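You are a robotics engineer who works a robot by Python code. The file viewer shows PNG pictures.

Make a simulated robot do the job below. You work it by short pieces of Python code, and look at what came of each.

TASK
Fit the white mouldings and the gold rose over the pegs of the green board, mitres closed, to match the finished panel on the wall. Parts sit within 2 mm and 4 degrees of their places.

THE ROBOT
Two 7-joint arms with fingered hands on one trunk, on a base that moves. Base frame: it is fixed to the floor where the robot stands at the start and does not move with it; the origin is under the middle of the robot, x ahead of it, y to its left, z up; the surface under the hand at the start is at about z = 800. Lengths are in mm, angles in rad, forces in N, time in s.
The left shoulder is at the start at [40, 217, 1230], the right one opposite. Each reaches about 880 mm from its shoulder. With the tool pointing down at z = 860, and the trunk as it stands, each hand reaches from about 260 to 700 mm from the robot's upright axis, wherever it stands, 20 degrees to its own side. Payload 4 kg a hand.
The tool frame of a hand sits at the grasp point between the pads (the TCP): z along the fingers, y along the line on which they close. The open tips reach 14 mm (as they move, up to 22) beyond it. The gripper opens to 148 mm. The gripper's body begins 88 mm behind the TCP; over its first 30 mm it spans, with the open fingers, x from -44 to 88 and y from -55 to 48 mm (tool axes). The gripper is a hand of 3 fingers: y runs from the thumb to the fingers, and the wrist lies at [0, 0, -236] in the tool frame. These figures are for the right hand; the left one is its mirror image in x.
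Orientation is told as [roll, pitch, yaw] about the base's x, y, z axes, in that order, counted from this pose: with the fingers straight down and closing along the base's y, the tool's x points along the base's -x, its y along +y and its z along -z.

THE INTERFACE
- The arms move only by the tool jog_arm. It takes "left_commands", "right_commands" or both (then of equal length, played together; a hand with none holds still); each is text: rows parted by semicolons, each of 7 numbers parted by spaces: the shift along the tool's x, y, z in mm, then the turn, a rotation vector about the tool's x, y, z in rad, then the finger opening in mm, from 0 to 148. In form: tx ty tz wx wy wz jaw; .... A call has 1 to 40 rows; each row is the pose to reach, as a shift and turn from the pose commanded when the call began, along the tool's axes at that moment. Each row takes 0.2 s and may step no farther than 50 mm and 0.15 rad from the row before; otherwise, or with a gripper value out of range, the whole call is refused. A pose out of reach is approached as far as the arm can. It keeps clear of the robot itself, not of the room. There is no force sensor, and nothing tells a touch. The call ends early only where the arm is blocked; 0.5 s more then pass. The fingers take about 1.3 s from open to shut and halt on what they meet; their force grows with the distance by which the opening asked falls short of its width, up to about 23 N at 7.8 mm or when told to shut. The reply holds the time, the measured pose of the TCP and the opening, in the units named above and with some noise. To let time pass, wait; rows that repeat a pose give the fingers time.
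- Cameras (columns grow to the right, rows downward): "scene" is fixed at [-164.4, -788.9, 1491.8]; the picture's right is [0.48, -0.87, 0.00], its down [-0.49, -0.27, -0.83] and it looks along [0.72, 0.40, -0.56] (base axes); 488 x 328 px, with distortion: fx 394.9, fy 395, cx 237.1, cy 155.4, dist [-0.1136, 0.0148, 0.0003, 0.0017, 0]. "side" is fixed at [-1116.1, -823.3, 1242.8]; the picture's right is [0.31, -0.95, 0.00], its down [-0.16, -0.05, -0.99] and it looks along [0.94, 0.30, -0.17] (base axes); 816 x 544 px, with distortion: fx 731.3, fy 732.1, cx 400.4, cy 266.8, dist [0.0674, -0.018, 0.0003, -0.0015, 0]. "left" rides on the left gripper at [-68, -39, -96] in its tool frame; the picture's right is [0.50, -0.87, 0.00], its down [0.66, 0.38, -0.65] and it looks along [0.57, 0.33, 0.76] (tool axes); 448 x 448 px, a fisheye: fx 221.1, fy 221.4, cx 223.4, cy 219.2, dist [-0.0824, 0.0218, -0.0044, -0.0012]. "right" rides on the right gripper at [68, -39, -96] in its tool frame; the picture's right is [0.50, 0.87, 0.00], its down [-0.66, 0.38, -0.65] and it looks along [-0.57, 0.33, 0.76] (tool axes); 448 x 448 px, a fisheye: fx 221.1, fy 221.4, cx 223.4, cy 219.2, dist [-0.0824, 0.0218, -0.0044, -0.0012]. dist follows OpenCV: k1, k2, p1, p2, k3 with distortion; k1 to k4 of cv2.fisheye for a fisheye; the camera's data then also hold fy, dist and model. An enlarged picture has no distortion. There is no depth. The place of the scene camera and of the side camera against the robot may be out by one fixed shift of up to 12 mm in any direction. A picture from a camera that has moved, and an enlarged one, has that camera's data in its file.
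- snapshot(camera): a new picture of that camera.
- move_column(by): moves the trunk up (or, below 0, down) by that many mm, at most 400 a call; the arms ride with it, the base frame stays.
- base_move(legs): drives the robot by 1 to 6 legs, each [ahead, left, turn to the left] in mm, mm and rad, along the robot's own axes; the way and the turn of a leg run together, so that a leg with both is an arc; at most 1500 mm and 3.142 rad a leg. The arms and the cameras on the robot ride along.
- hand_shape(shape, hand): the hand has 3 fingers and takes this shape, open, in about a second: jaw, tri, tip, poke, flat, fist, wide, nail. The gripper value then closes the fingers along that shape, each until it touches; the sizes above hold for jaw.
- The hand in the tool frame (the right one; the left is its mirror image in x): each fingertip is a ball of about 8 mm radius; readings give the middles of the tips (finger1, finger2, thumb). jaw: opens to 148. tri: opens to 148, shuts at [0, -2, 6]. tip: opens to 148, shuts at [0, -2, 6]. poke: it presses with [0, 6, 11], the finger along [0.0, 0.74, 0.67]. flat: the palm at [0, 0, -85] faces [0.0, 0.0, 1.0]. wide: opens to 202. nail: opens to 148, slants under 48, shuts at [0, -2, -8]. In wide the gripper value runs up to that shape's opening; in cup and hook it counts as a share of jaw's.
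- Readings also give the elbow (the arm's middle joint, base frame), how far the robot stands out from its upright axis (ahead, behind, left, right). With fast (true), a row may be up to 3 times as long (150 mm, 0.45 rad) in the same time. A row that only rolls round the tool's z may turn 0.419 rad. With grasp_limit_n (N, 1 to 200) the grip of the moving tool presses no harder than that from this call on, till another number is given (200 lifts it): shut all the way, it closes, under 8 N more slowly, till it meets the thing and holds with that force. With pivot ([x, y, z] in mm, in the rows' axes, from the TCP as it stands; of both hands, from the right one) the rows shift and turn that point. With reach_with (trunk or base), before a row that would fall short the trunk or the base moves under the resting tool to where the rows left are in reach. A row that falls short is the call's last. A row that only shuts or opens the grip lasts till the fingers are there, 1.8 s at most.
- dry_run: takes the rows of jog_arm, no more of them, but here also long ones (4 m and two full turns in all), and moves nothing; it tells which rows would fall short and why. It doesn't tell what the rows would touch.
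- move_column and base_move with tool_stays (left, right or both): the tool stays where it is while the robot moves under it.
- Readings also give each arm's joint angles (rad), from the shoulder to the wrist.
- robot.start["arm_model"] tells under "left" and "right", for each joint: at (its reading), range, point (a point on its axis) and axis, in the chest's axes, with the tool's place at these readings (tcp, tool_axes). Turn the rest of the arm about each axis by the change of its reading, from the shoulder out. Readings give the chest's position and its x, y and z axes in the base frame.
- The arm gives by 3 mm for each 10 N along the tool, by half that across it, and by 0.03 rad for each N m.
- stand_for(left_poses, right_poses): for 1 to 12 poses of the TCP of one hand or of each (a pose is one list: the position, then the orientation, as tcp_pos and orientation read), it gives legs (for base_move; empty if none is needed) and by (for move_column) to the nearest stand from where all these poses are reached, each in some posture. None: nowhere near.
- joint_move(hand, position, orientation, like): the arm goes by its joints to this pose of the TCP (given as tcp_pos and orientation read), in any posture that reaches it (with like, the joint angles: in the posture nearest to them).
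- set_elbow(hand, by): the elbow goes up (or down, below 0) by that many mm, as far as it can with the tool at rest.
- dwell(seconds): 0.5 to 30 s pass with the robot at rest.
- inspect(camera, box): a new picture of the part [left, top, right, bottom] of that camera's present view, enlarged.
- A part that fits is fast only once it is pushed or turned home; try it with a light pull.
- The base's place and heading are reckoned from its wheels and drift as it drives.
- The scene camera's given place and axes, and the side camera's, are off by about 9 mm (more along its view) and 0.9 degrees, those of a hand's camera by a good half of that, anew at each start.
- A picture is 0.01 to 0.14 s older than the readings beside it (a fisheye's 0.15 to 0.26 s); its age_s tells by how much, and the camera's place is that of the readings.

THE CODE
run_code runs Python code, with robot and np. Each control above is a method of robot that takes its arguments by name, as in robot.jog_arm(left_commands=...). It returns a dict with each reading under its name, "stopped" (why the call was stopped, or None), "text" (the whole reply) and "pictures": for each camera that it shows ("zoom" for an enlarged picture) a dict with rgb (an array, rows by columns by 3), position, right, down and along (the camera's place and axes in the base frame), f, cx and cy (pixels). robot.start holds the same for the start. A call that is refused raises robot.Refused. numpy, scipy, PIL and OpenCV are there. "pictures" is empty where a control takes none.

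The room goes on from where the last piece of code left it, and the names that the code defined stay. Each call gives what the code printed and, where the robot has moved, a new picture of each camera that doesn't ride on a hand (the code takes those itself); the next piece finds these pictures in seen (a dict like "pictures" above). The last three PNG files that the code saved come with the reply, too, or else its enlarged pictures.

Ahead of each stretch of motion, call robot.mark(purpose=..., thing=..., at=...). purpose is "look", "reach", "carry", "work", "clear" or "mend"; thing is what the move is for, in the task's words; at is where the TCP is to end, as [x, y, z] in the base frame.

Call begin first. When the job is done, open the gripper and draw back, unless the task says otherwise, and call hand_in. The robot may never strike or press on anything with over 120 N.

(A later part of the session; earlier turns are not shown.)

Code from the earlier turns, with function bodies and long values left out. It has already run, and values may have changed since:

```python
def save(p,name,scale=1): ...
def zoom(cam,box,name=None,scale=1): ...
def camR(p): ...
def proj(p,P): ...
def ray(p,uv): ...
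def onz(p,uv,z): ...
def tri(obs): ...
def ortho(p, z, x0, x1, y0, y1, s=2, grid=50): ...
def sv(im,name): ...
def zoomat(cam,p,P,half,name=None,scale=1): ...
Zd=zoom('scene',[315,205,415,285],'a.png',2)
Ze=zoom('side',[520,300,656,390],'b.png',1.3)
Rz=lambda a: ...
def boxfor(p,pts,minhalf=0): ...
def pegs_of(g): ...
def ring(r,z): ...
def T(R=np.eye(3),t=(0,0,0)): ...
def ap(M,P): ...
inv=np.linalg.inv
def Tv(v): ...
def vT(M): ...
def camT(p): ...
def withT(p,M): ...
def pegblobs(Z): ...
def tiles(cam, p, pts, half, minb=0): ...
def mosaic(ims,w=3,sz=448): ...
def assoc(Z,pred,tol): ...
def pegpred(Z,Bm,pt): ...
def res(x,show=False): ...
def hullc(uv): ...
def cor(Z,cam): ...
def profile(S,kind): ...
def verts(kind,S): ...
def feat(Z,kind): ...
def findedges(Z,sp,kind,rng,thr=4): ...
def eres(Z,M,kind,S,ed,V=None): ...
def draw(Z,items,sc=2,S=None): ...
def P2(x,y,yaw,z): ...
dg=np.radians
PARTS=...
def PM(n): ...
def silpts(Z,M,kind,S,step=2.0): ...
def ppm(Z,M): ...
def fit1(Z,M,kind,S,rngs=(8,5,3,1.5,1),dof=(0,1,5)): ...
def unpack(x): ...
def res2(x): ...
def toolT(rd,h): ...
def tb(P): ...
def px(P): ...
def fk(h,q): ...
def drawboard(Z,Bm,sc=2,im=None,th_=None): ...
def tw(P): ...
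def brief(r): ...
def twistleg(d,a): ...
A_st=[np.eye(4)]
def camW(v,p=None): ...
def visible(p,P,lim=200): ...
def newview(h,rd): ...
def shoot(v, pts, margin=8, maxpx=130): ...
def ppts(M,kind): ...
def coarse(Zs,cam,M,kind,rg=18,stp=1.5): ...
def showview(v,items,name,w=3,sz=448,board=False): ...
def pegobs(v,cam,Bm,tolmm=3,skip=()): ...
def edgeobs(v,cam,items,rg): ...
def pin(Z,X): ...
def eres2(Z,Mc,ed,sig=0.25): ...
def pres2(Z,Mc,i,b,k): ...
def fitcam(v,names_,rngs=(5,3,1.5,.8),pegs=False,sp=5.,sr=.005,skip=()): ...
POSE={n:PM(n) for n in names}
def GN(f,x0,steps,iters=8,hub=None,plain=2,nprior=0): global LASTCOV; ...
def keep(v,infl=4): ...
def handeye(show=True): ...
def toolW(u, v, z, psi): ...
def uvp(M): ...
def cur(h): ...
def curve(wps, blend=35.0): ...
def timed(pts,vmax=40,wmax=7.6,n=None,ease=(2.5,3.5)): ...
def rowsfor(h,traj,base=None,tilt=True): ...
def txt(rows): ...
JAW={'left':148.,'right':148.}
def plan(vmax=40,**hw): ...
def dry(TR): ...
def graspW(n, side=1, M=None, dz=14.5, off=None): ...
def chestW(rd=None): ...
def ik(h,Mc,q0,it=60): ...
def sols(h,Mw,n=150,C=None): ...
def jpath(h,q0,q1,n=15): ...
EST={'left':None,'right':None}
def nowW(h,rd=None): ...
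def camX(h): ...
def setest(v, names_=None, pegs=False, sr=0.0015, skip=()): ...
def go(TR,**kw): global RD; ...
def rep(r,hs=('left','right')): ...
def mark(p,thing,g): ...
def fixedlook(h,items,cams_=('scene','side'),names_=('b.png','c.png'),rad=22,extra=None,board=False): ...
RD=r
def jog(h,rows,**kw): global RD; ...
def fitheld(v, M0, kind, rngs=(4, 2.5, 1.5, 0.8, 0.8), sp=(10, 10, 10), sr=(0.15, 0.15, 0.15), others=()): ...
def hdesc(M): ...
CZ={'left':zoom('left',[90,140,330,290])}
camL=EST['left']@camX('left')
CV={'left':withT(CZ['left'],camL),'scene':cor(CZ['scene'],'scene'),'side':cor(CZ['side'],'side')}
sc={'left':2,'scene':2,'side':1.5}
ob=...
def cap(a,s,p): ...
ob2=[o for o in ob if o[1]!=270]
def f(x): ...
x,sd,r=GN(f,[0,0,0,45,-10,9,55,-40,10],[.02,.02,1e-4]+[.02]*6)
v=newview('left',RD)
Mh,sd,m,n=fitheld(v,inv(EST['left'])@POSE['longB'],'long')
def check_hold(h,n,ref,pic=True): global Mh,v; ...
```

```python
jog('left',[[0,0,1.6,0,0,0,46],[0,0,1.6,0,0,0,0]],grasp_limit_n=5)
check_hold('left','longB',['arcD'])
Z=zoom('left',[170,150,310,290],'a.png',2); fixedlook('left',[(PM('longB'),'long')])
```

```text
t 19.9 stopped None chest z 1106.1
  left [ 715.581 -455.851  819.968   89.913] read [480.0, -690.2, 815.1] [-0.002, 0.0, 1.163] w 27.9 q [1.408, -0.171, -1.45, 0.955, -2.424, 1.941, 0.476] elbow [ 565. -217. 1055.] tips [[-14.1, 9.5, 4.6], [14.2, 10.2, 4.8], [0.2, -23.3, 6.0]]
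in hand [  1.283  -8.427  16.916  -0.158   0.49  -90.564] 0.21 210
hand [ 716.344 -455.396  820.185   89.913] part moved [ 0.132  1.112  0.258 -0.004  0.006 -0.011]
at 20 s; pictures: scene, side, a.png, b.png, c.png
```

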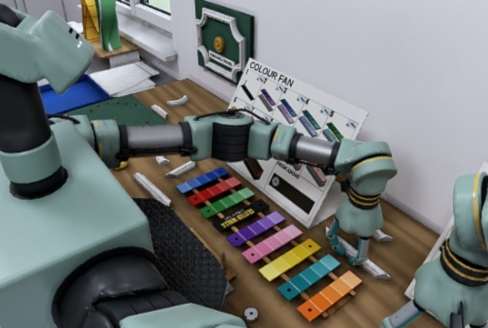

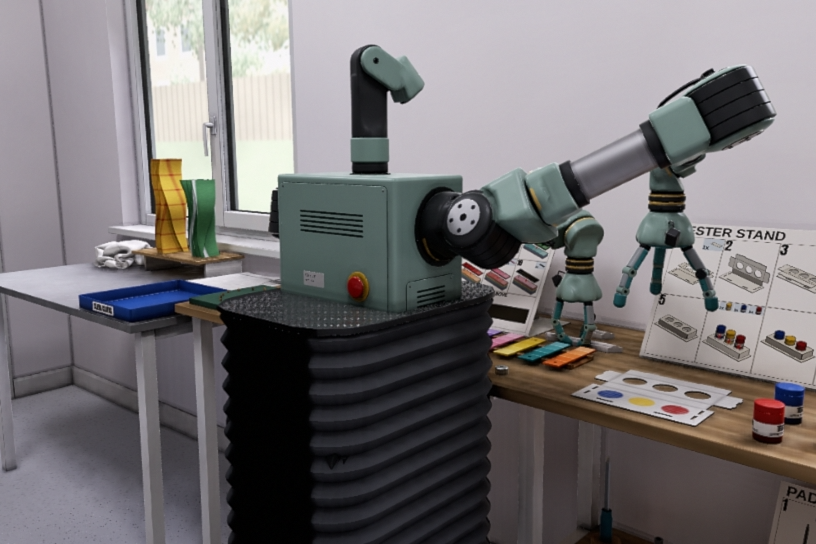

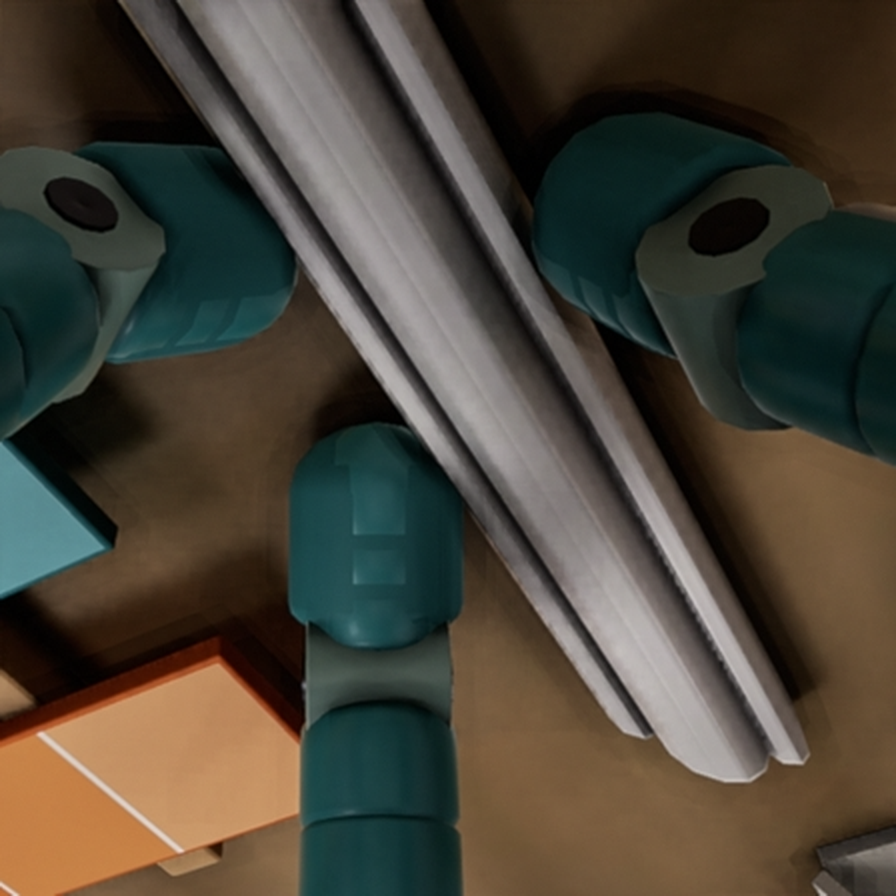

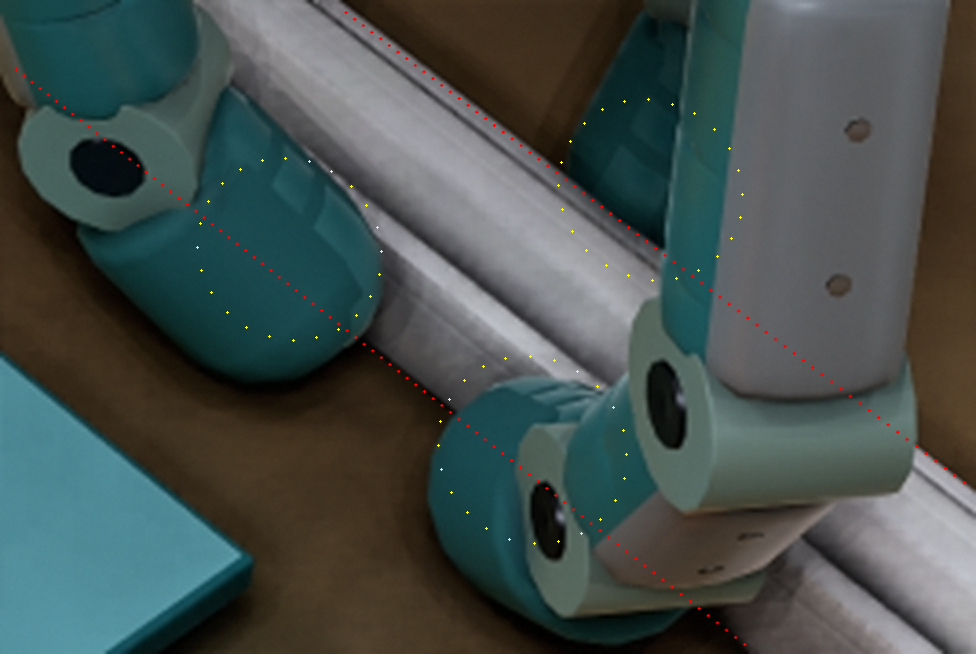

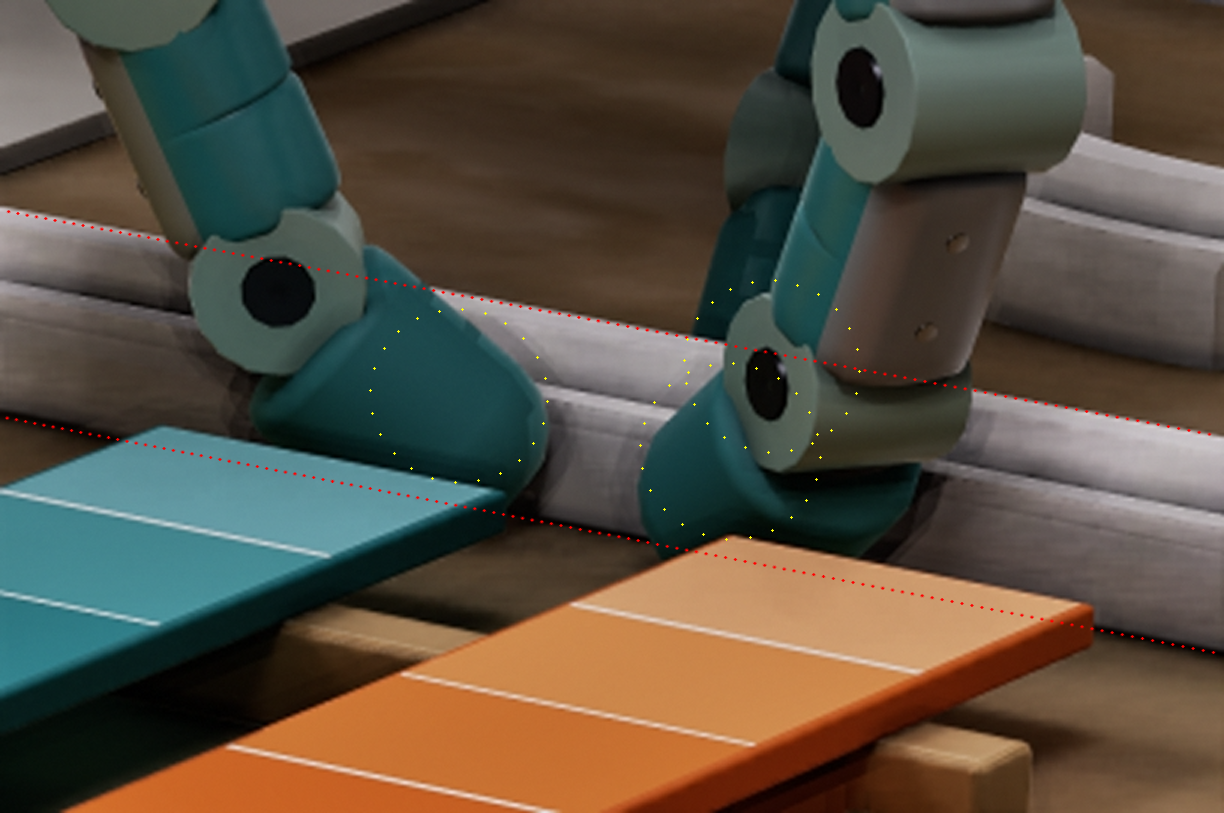

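```python
c=cur('left'); mark('carry','long white moulding',[600,-200,930])
jog('left',[[0,0,-z,0,0,0,0] for z in(3,9,17,25,33,40,44,45)])
HELD={'left':('longB',Mh.copy())}
def check_air(h,pic='a.png'):
    global v,Mh
    n,M0=HELD[h]; v=newview(h,RD); E=nowW(h); v['cam']=E@camX(h); shoot(v,ppts(E@M0,PARTS[n][0]),10,150)
    Mh,sd,m,cnt=fitheld(v,M0,PARTS[n][0]); print('in hand',hdesc(Mh),'was',hdesc(M0),round(m,2),cnt); HELD[h]=(n,Mh)
    if pic: sv(mosaic([draw(withT(Z,camX(h)),[(Mh,PARTS[n][0])],2) for Z in [v['full']]+v['Z']],3,448),pic)
check_air('left'); fixedlook('left',[(nowW('left')@Mh,'long')])
```

```text
t 22.2 stopped None chest z 1106.1
  left [ 716.173 -455.724  864.586   89.855] read [479.7, -690.5, 859.5] [-0.002, 0.002, 1.162] w 0.0 q [1.494, -0.164, -1.445, 0.979, -2.382, 2.005, 0.463] elbow [ 569. -217. 1088.] tips [[-6.6, 4.7, 7.6], [6.4, 3.5, 6.9], [-0.5, -8.5, 7.2]]
in hand [  3.838  -8.036  38.422  -4.366   4.681 -86.524] was [  1.283  -8.427  16.916  -0.158   0.49  -90.564] 0.19 83
at 22 s; pictures: scene, side, a.png, b.png, c.png
```

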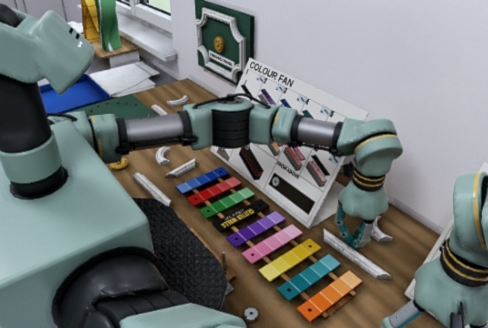

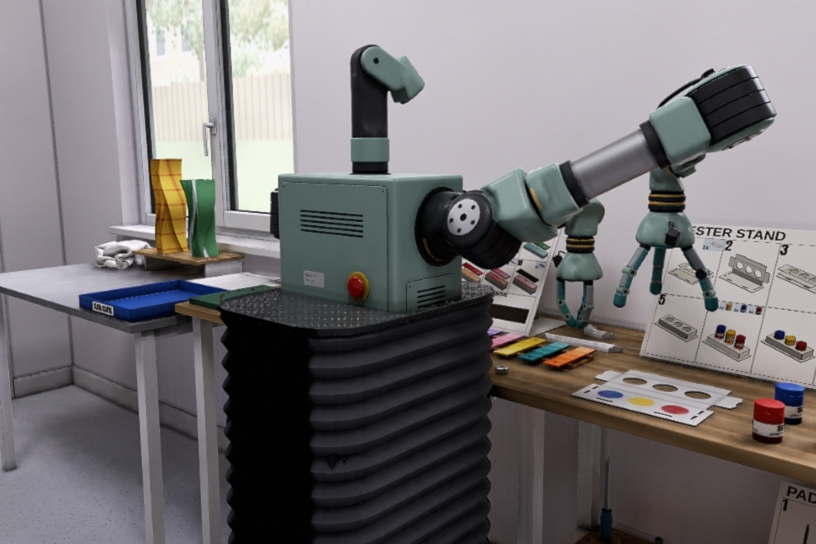

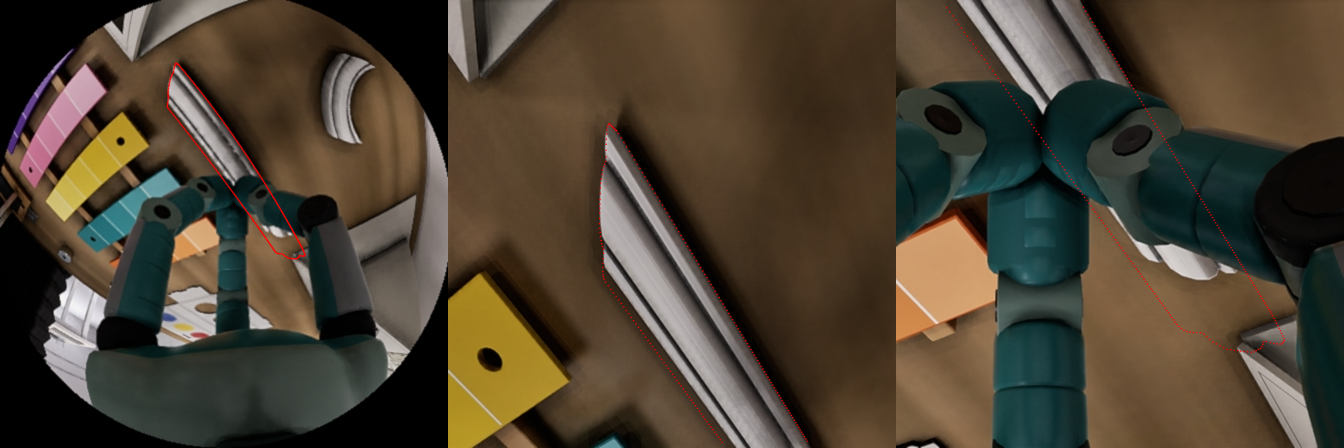

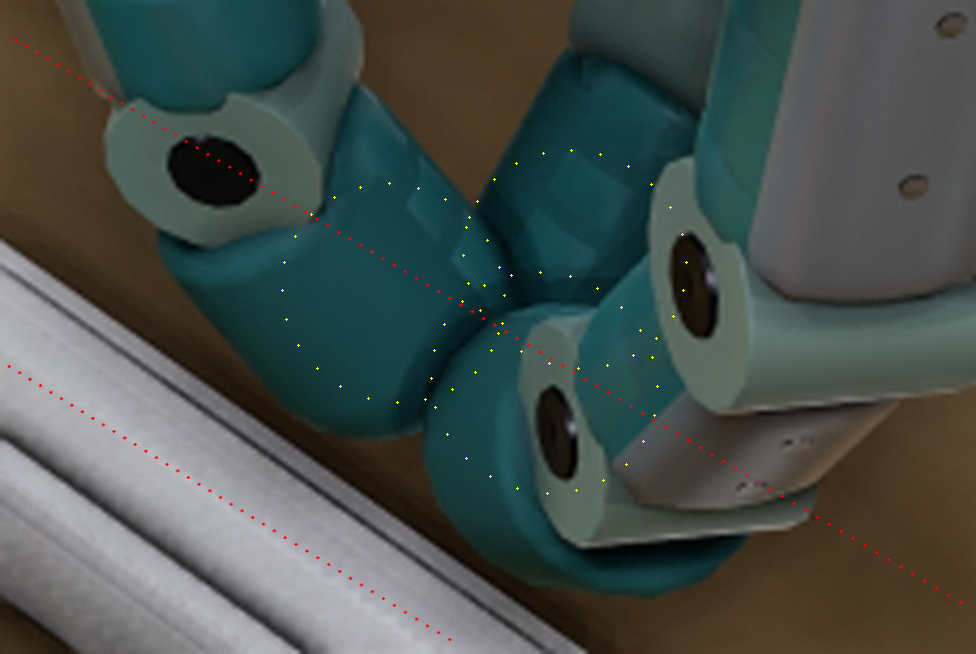

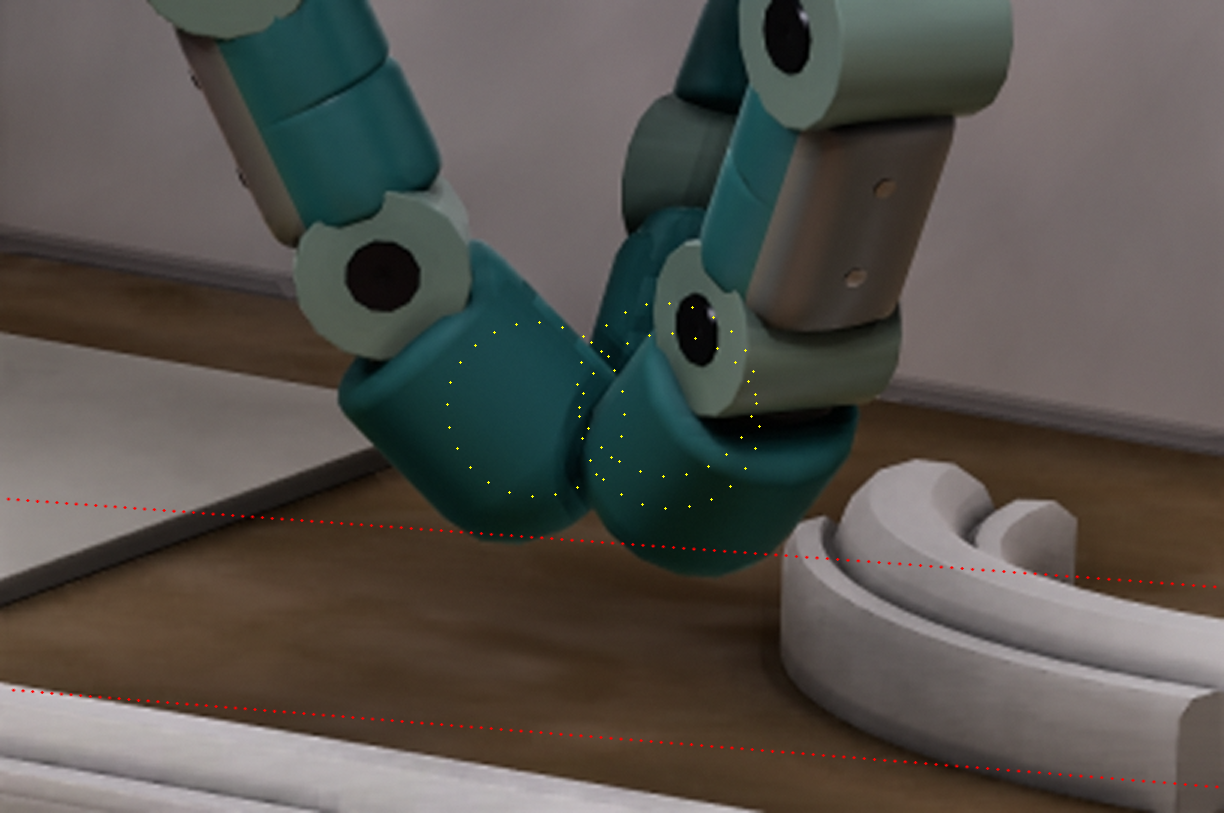

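```python
HELD={}
def relook(h,n,ref,rngs=(4,2.5,1.5,.8)):
    # camera from fixed parts 'ref', then planar pose of part n
    global v
    v=newview(h,RD); v['cam']=nowW(h)@camX(h)
    for k in [n]+ref: shoot(v,ppts(POSE[k],PARTS[k][0]),12)
    c0=v['cam'].copy(); P0=POSE[n].copy(); x=np.zeros(9); pl=lambda x:P0@Tv([x[6],x[7],0,0,0,x[8]])
    for rg in rngs:
        eo=edgeobs(v,c0@Tv(x),[(n,pl(x),PARTS[n][0])]+[(k,POSE[k],PARTS[k][0]) for k in ref],rg)
        def f(x):
            Ci=inv(c0@Tv(x)); s=max(1,rg/1.5)
            return np.concatenate([eres2(Z,Ci@(pl(x) if k==n else POSE[k]),ed)/s for Z,k,ed in eo]+[x[:3]/5,x[3:6]/.0015,x[6:8]/5,x[8:]/.05])
        x,sd,r=GN(f,x,[.02]*3+[1e-4]*3+[.02,.02,2e-4],iters=6,hub=1.5,plain=0,nprior=9)
    v['cam']=c0@Tv(x); EST[h]=v['cam']@inv(camX(h)); POSE[n]=pl(x)
    print('hand',cur(h),'reading',uvp(A_st[-1]@toolT(RD,h)),'part moved',x[6:],'res',round(np.median(abs(r)),2),sum(len(e[2]['I']) for e in eo))
relook('left','longB',['arcD']); showview(v,[(POSE[n],PARTS[n][0]) for n in('longB','arcD')],'a.png')
g=graspW('longB',dz=12.5,off=7.5); mark('mend','long white moulding: grip it lower',g)
c=cur('left'); TR=plan(vmax=12,left=[[g[0],g[1],g[2]+34,g[3],48],[*g,48]]); TR['left'][:2,4]=[30,48]; TR['left']=np.vstack([TR['left'],TR['left'][-1:]]); print(TR['left'][:,2:]); go(TR)
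relook('left','longB',['arcD']); fixedlook('left',[(POSE['longB'],'long')])
```

```text
hand [ 716.631 -456.099  864.214   89.885] reading [ 719.47  -455.127  862.636   89.897] part moved [-0.844 -0.232  0.019] res 0.28 166
[[862.282  90.044  30.   ]
 [856.486  90.52   48.   ]
 [847.247  90.943  41.85 ]
 [837.492  91.083  47.37 ]
 [828.081  91.099  48.   ]
 [821.11   91.099  48.   ]
 [816.928  91.099  48.   ]
 [815.533  91.099  48.   ]
 [815.533  91.099  48.   ]]
t 24.3 stopped None chest z 1106.2
  left [ 716.364 -460.551  819.821   90.859] read [477.7, -694.4, 815.1] [-0.002, 0.0, 1.179] w 48.9 q [1.414, -0.182, -1.464, 0.937, -2.403, 1.929, 0.497] elbow [ 564. -221. 1055.] tips [[-26.8, 15.9, 5.1], [26.8, 15.5, 4.9], [0.3, -32.4, 5.8]]
  miss left [ 0.031 -2.346  4.288 -0.24 ]
hand [ 715.841 -459.587  819.018   90.872] reading [ 719.178 -459.5    818.236   90.871] part moved [-2.344  0.599  0.031] res 0.23 313
at 24 s; pictures: scene, side, a.png, b.png, c.png
```

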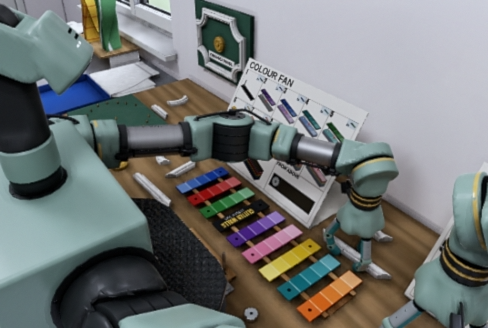

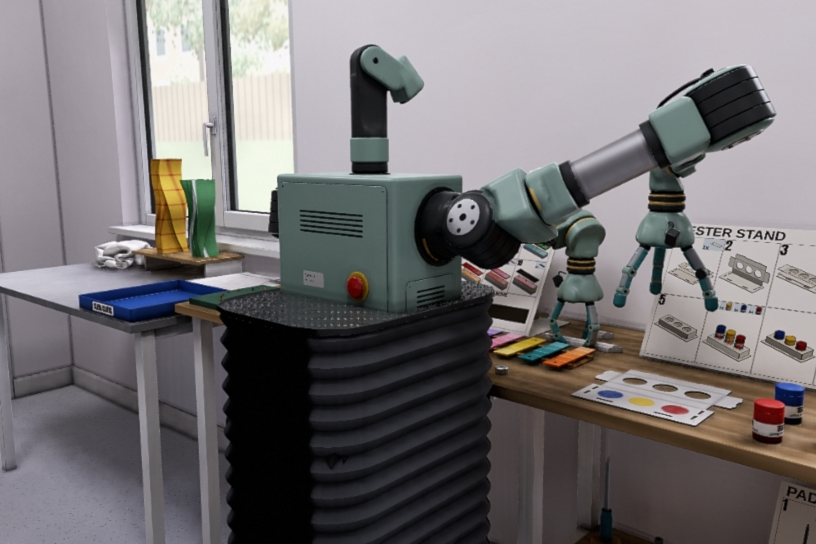

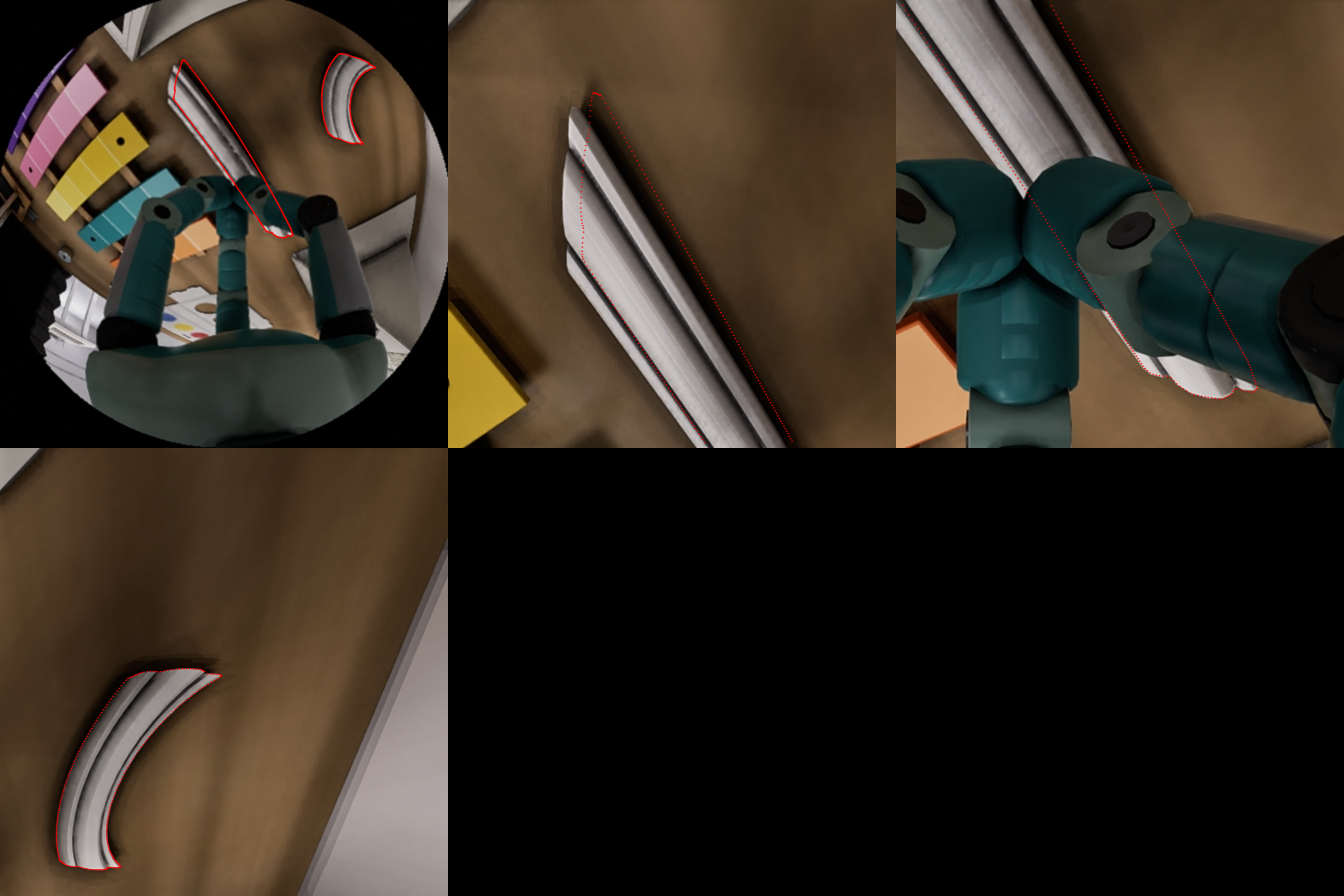

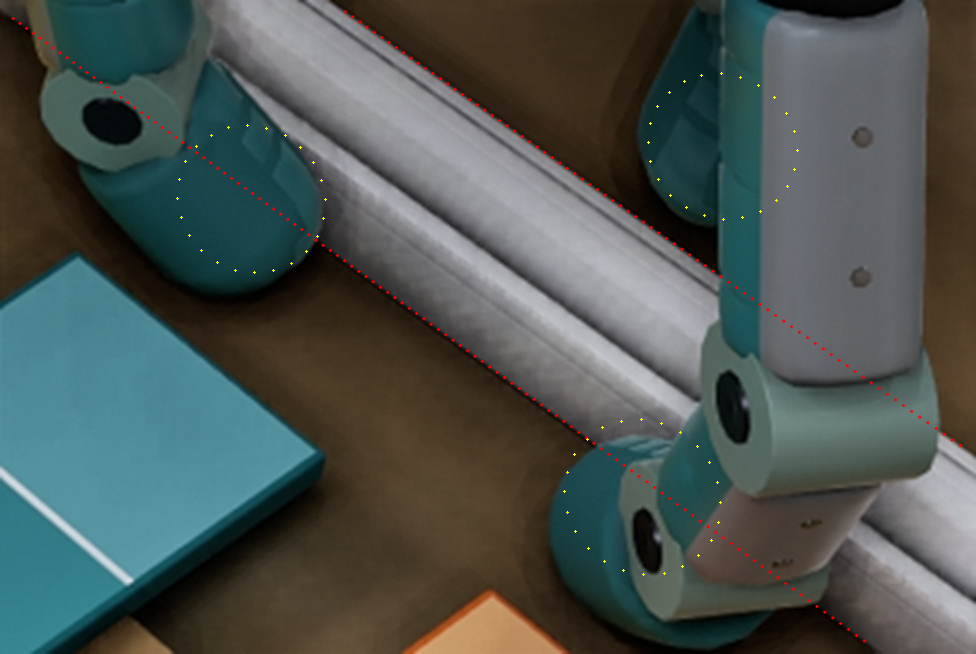

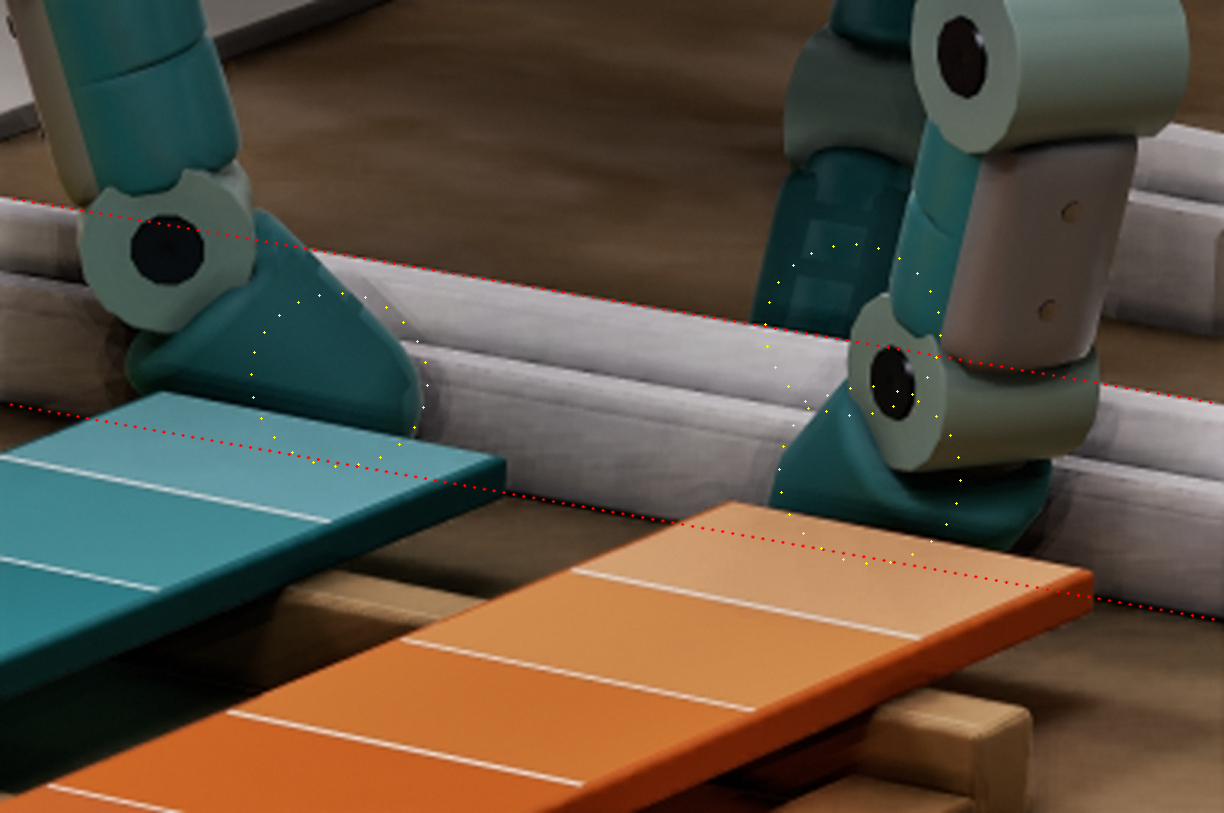

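```python
jog('left',[[0,0,-z,0,0,0,48] for z in(6,18,32,44,48)])
r=robot.hand_shape(shape='nail',hand='left'); RD=r; JAW['left']=148; rep(r,['left']); print(r['left_shape'])
jog('left',[[0,0,0,0,0,0,42]])
fixedlook('left',[(POSE['longB'],'long')],rad=28); Z=zoom('left',[130,130,330,330],'a.png',2)
```

```text
t 25.9 stopped None chest z 1106.1
  left [ 716.58  -458.229  863.419   90.986] read [479.0, -693.5, 859.5] [-0.002, 0.0, 1.181] w 47.1 q [1.499, -0.175, -1.459, 0.962, -2.361, 1.995, 0.482] elbow [ 569. -219. 1091.] tips [[-27.2, 16.1, 6.2], [26.6, 17.1, 5.3], [0.3, -32.4, 5.8]]
t 26.8 stopped None chest z 1106.1
  left [ 716.58  -458.229  863.419   90.986] read [479.3, -693.3, 859.6] [-0.002, 0.0, 1.181] w 139.8 q [1.501, -0.175, -1.459, 0.962, -2.361, 1.995, 0.482] elbow [ 569. -219. 1091.] tips [[-69.4, 40.8, 6.1], [70.1, 39.7, 6.3], [0.7, -80.9, 6.9]]
nail
t 29.4 stopped None chest z 1106.1
  left [ 716.488 -458.269  863.319   90.986] read [479.2, -693.3, 859.5] [-0.002, 0.0, 1.181] w 41.4 q [1.501, -0.175, -1.459, 0.962, -2.361, 1.995, 0.482] elbow [ 569. -219. 1091.] tips [[-24.9, 14.0, -8.1], [25.1, 14.2, -7.3], [0.3, -29.0, -7.6]]
at 29 s; pictures: scene, side, b.png, c.png, a.png
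```

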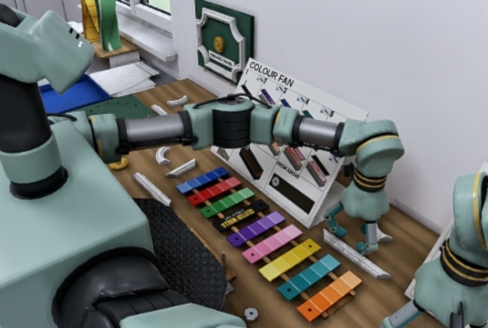

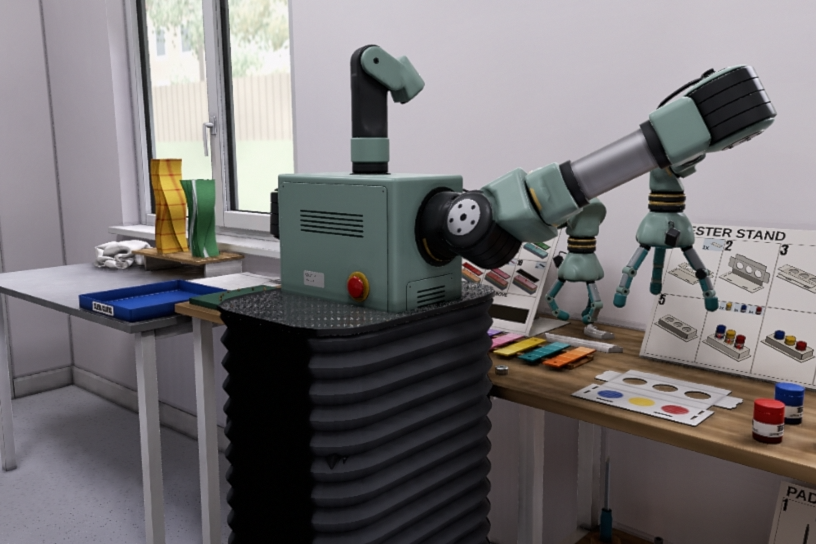

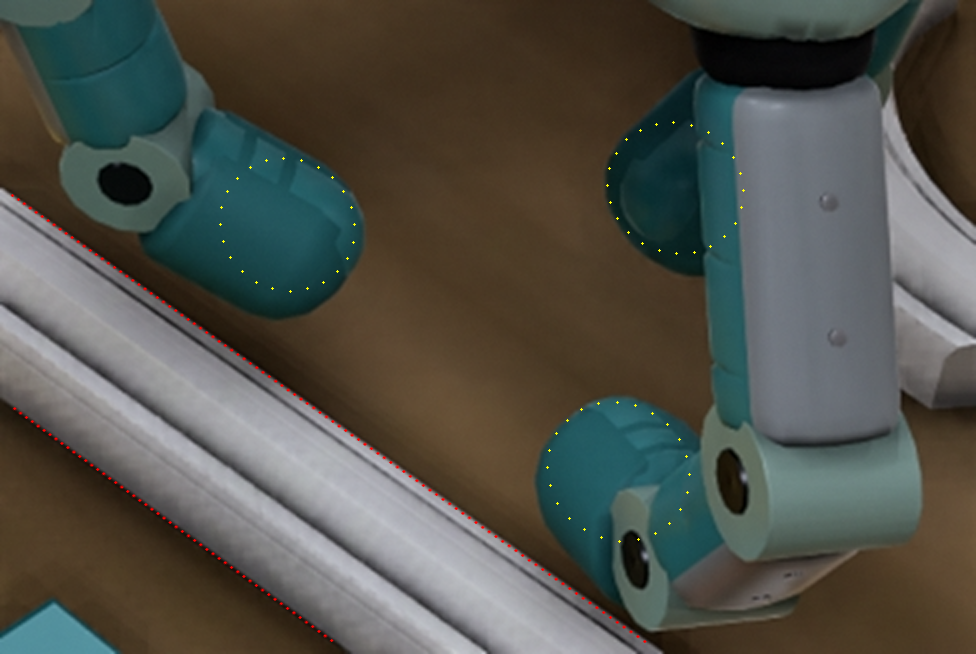

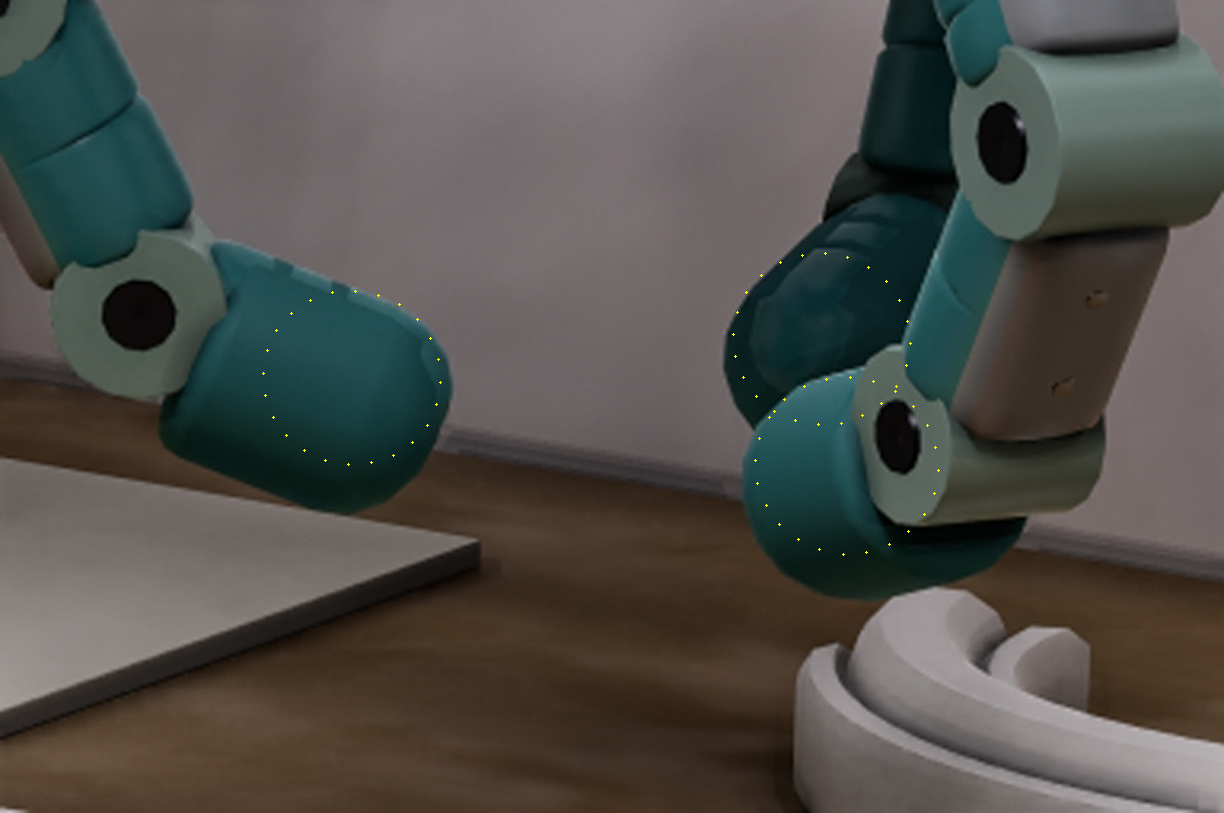

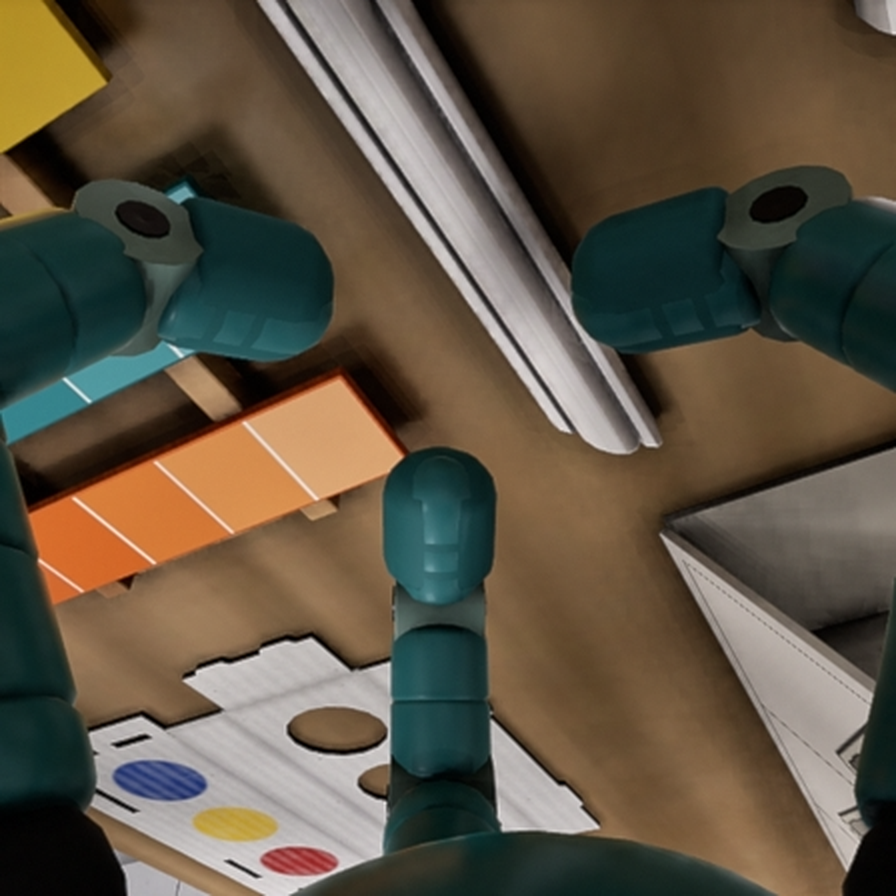

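```python
for a,b in(((187,387),(284,329)),((286,467),(398,350)),((353,521),(475,365)),((463,609),(595,388)),((37,261),(105,294)),((127,338),(213,316))):
    X,e=tri([(cor(Zd,'scene'),np.array(a)/2),(cor(Ze,'side'),np.array(b)/1.3)]); print(tb(X),e)
relook('left','longB',['arcD']); print(graspW('longB',off=8.5,dz=4))
```

```text
[ 675.457 -428.321  816.519] [array([0., 0.]), array([-0., -0.])]
[ 675.434 -463.49   816.826] [array([-0.1, -0. ]), array([0.2, 0. ])]
[ 675.828 -486.202  816.661] [array([0.2, 0.1]), array([-0.3, -0. ])]
[ 676.261 -521.32   816.605] [array([-0.2, -0.1]), array([0.2, 0. ])]
[ 676.716 -369.966  816.243] [array([0.5, 0.2]), array([-0.8, -0.2])]
[ 675.659 -405.801  816.246] [array([0., 0.]), array([-0.1, -0. ])]
hand [ 716.678 -459.07   863.361   91.006] reading [ 720.12  -457.896  862.636   90.985] part moved [ 0.066 -0.303  0.002] res 0.17 342
[ 713.07  -458.255  807.033   93.026]
at 29 s; pictures: 194_zoom.png, 195_zoom.png, 196_zoom.png
```

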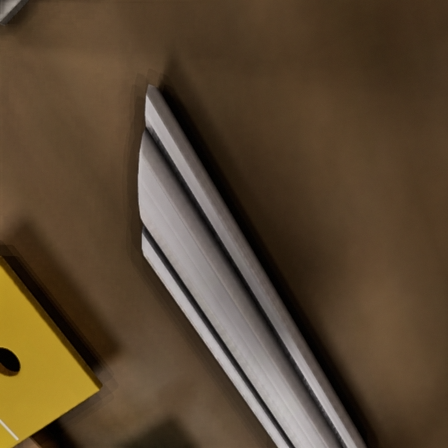

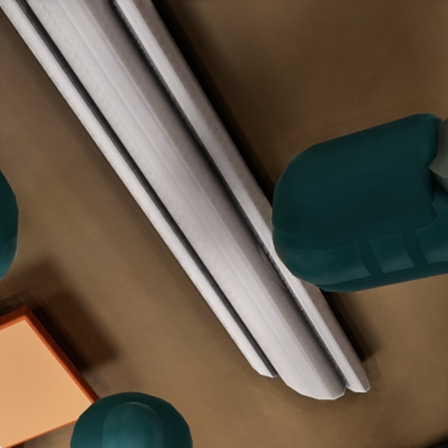

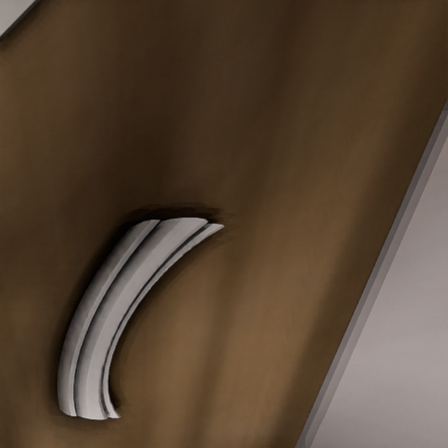

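```python
g=graspW('longB',off=7.7,dz=3.0); mark('reach','long white moulding',g)
TR=plan(vmax=13,left=[[g[0],g[1],g[2]+30,g[3],46],[*g,46]]); TR['left'][:,4]=46; TR['left']=np.vstack([TR['left'],TR['left'][-1:]]); go(TR)
relook('left','longB',['arcD']); fixedlook('left',[(POSE['longB'],'long')],rad=28); Z=zoom('left',[150,140,320,310],'a.png',2)
```

```text
t 31.4 stopped None chest z 1106.1
  left [ 711.844 -458.652  807.447   93.184] read [474.8, -690.9, 803.6] [0.002, -0.005, 1.219] w 47.0 q [1.398, -0.175, -1.482, 0.953, -2.396, 1.909, 0.557] elbow [ 563. -219. 1052.] tips [[-27.8, 15.1, -8.4], [27.3, 15.1, -7.4], [-0.2, -31.1, -8.4]]
  miss left [-2.025 -0.439  1.413  0.158]
hand [ 713.184 -458.083  808.761   93.223] reading [ 715.129 -457.434  806.736   93.163] part moved [-0.077  0.093  0.   ] res 0.17 320
at 31 s; pictures: scene, side, b.png, c.png, a.png
```

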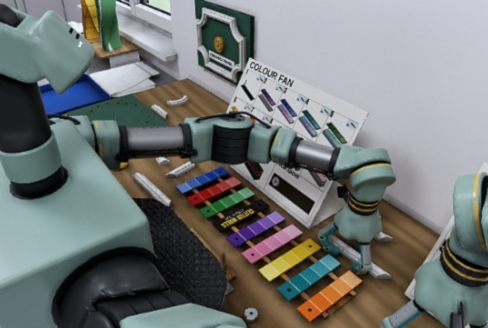

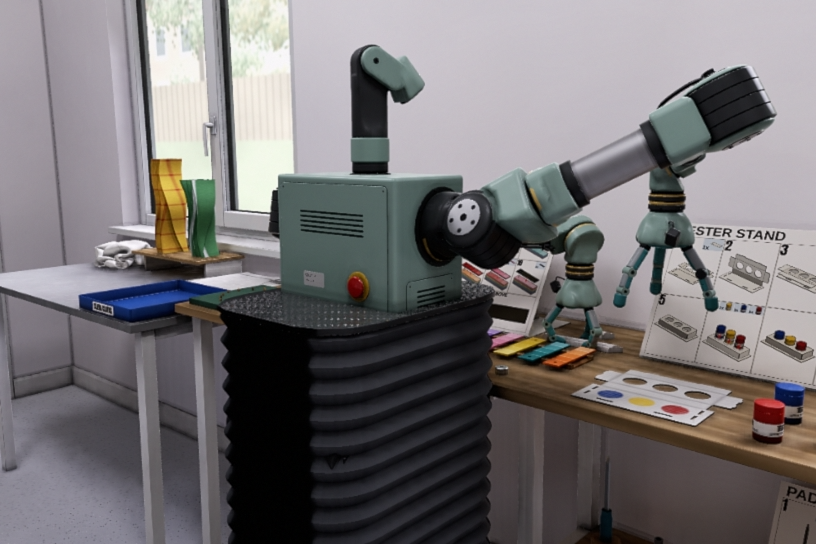

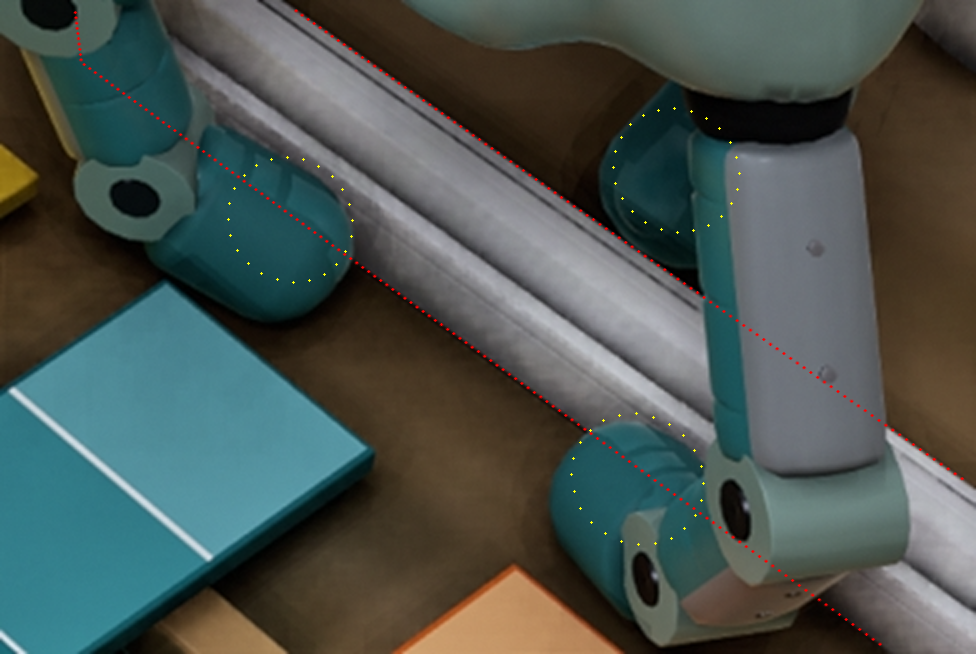

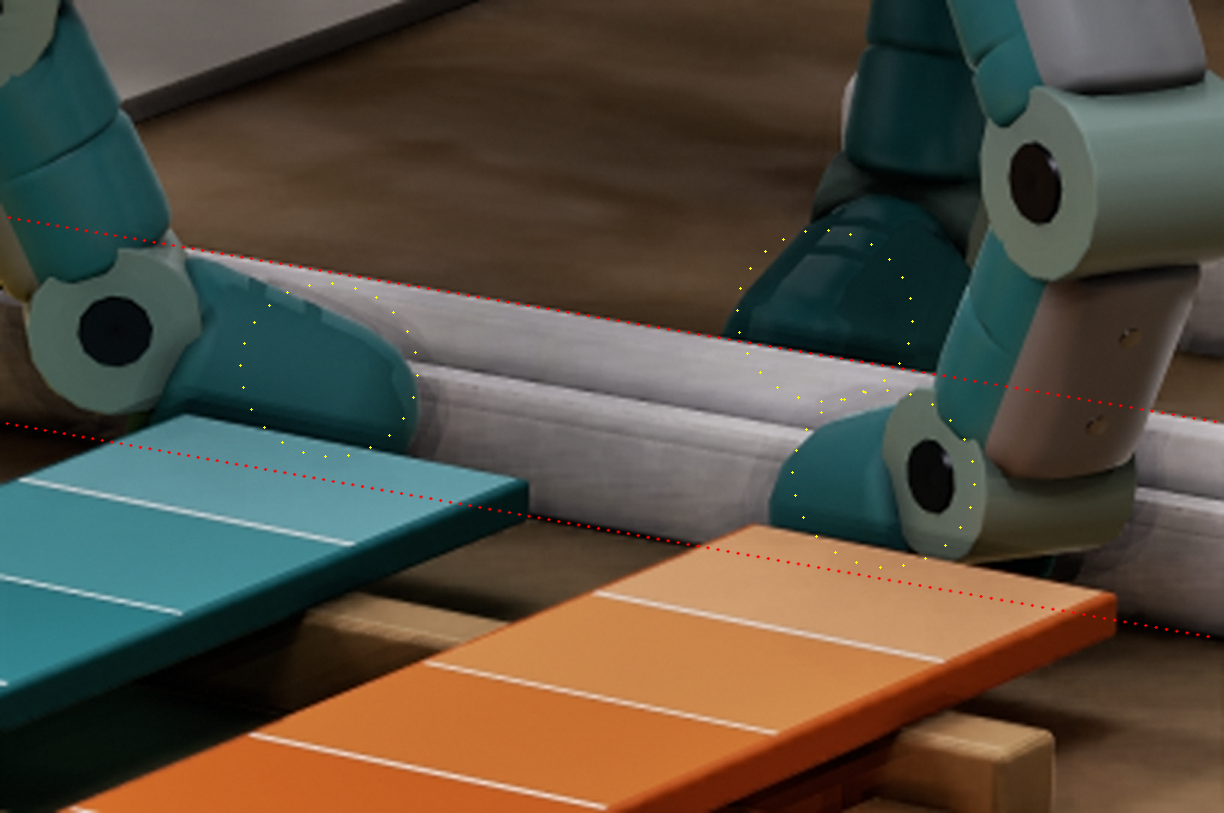

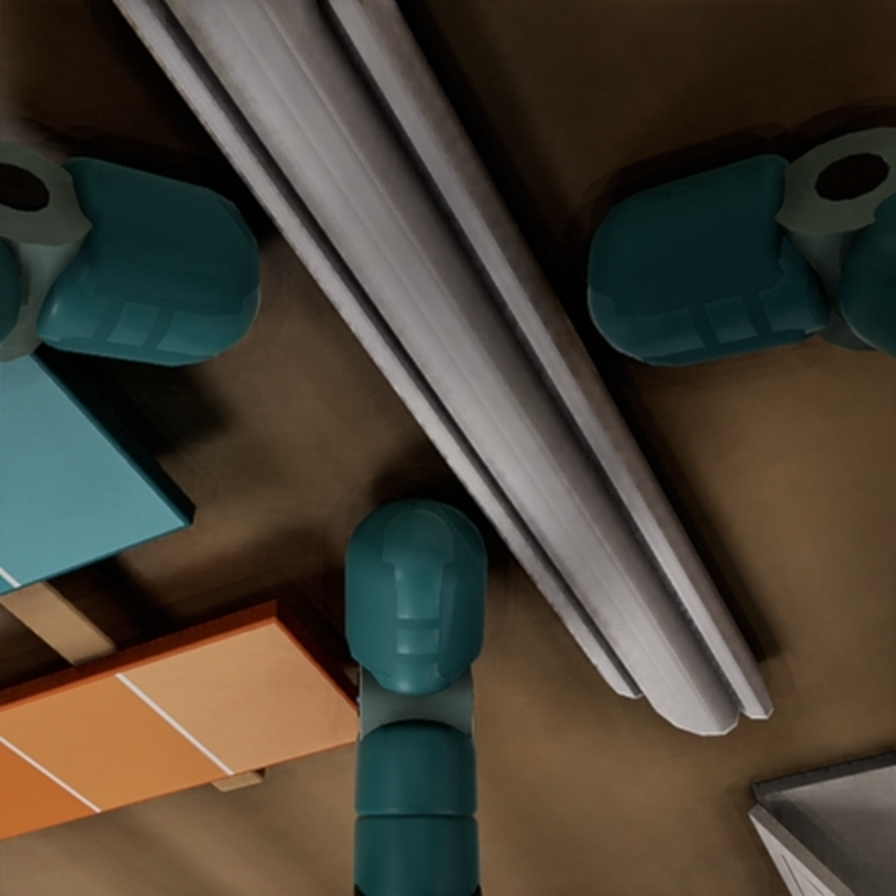

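```python
jog('left',[[0,0,0,0,0,0,0]],grasp_limit_n=5)
check_hold('left','longB',['arcD'])
Z=zoom('left',[150,140,320,310],'a.png',2); fixedlook('left',[(POSE['longB'],'long')],rad=28)
```

```text
t 32.9 stopped None chest z 1106.1
  left [ 713.237 -457.952  808.461   93.223] read [474.9, -690.8, 803.3] [0.002, -0.005, 1.219] w 28.4 q [1.398, -0.175, -1.482, 0.953, -2.396, 1.909, 0.557] elbow [ 562. -218. 1049.] tips [[-16.3, 11.1, -8.2], [16.1, 9.6, -8.9], [-0.1, -24.5, -8.9]]
in hand [  0.156  -8.224   3.67   -0.43    0.083 -88.371] 0.21 207
hand [ 712.786 -457.792  807.268   93.144] part moved [-0.468  0.257  0.543 -0.005  0.004  0.03 ]
at 33 s; pictures: scene, side, a.png, b.png, c.png
```

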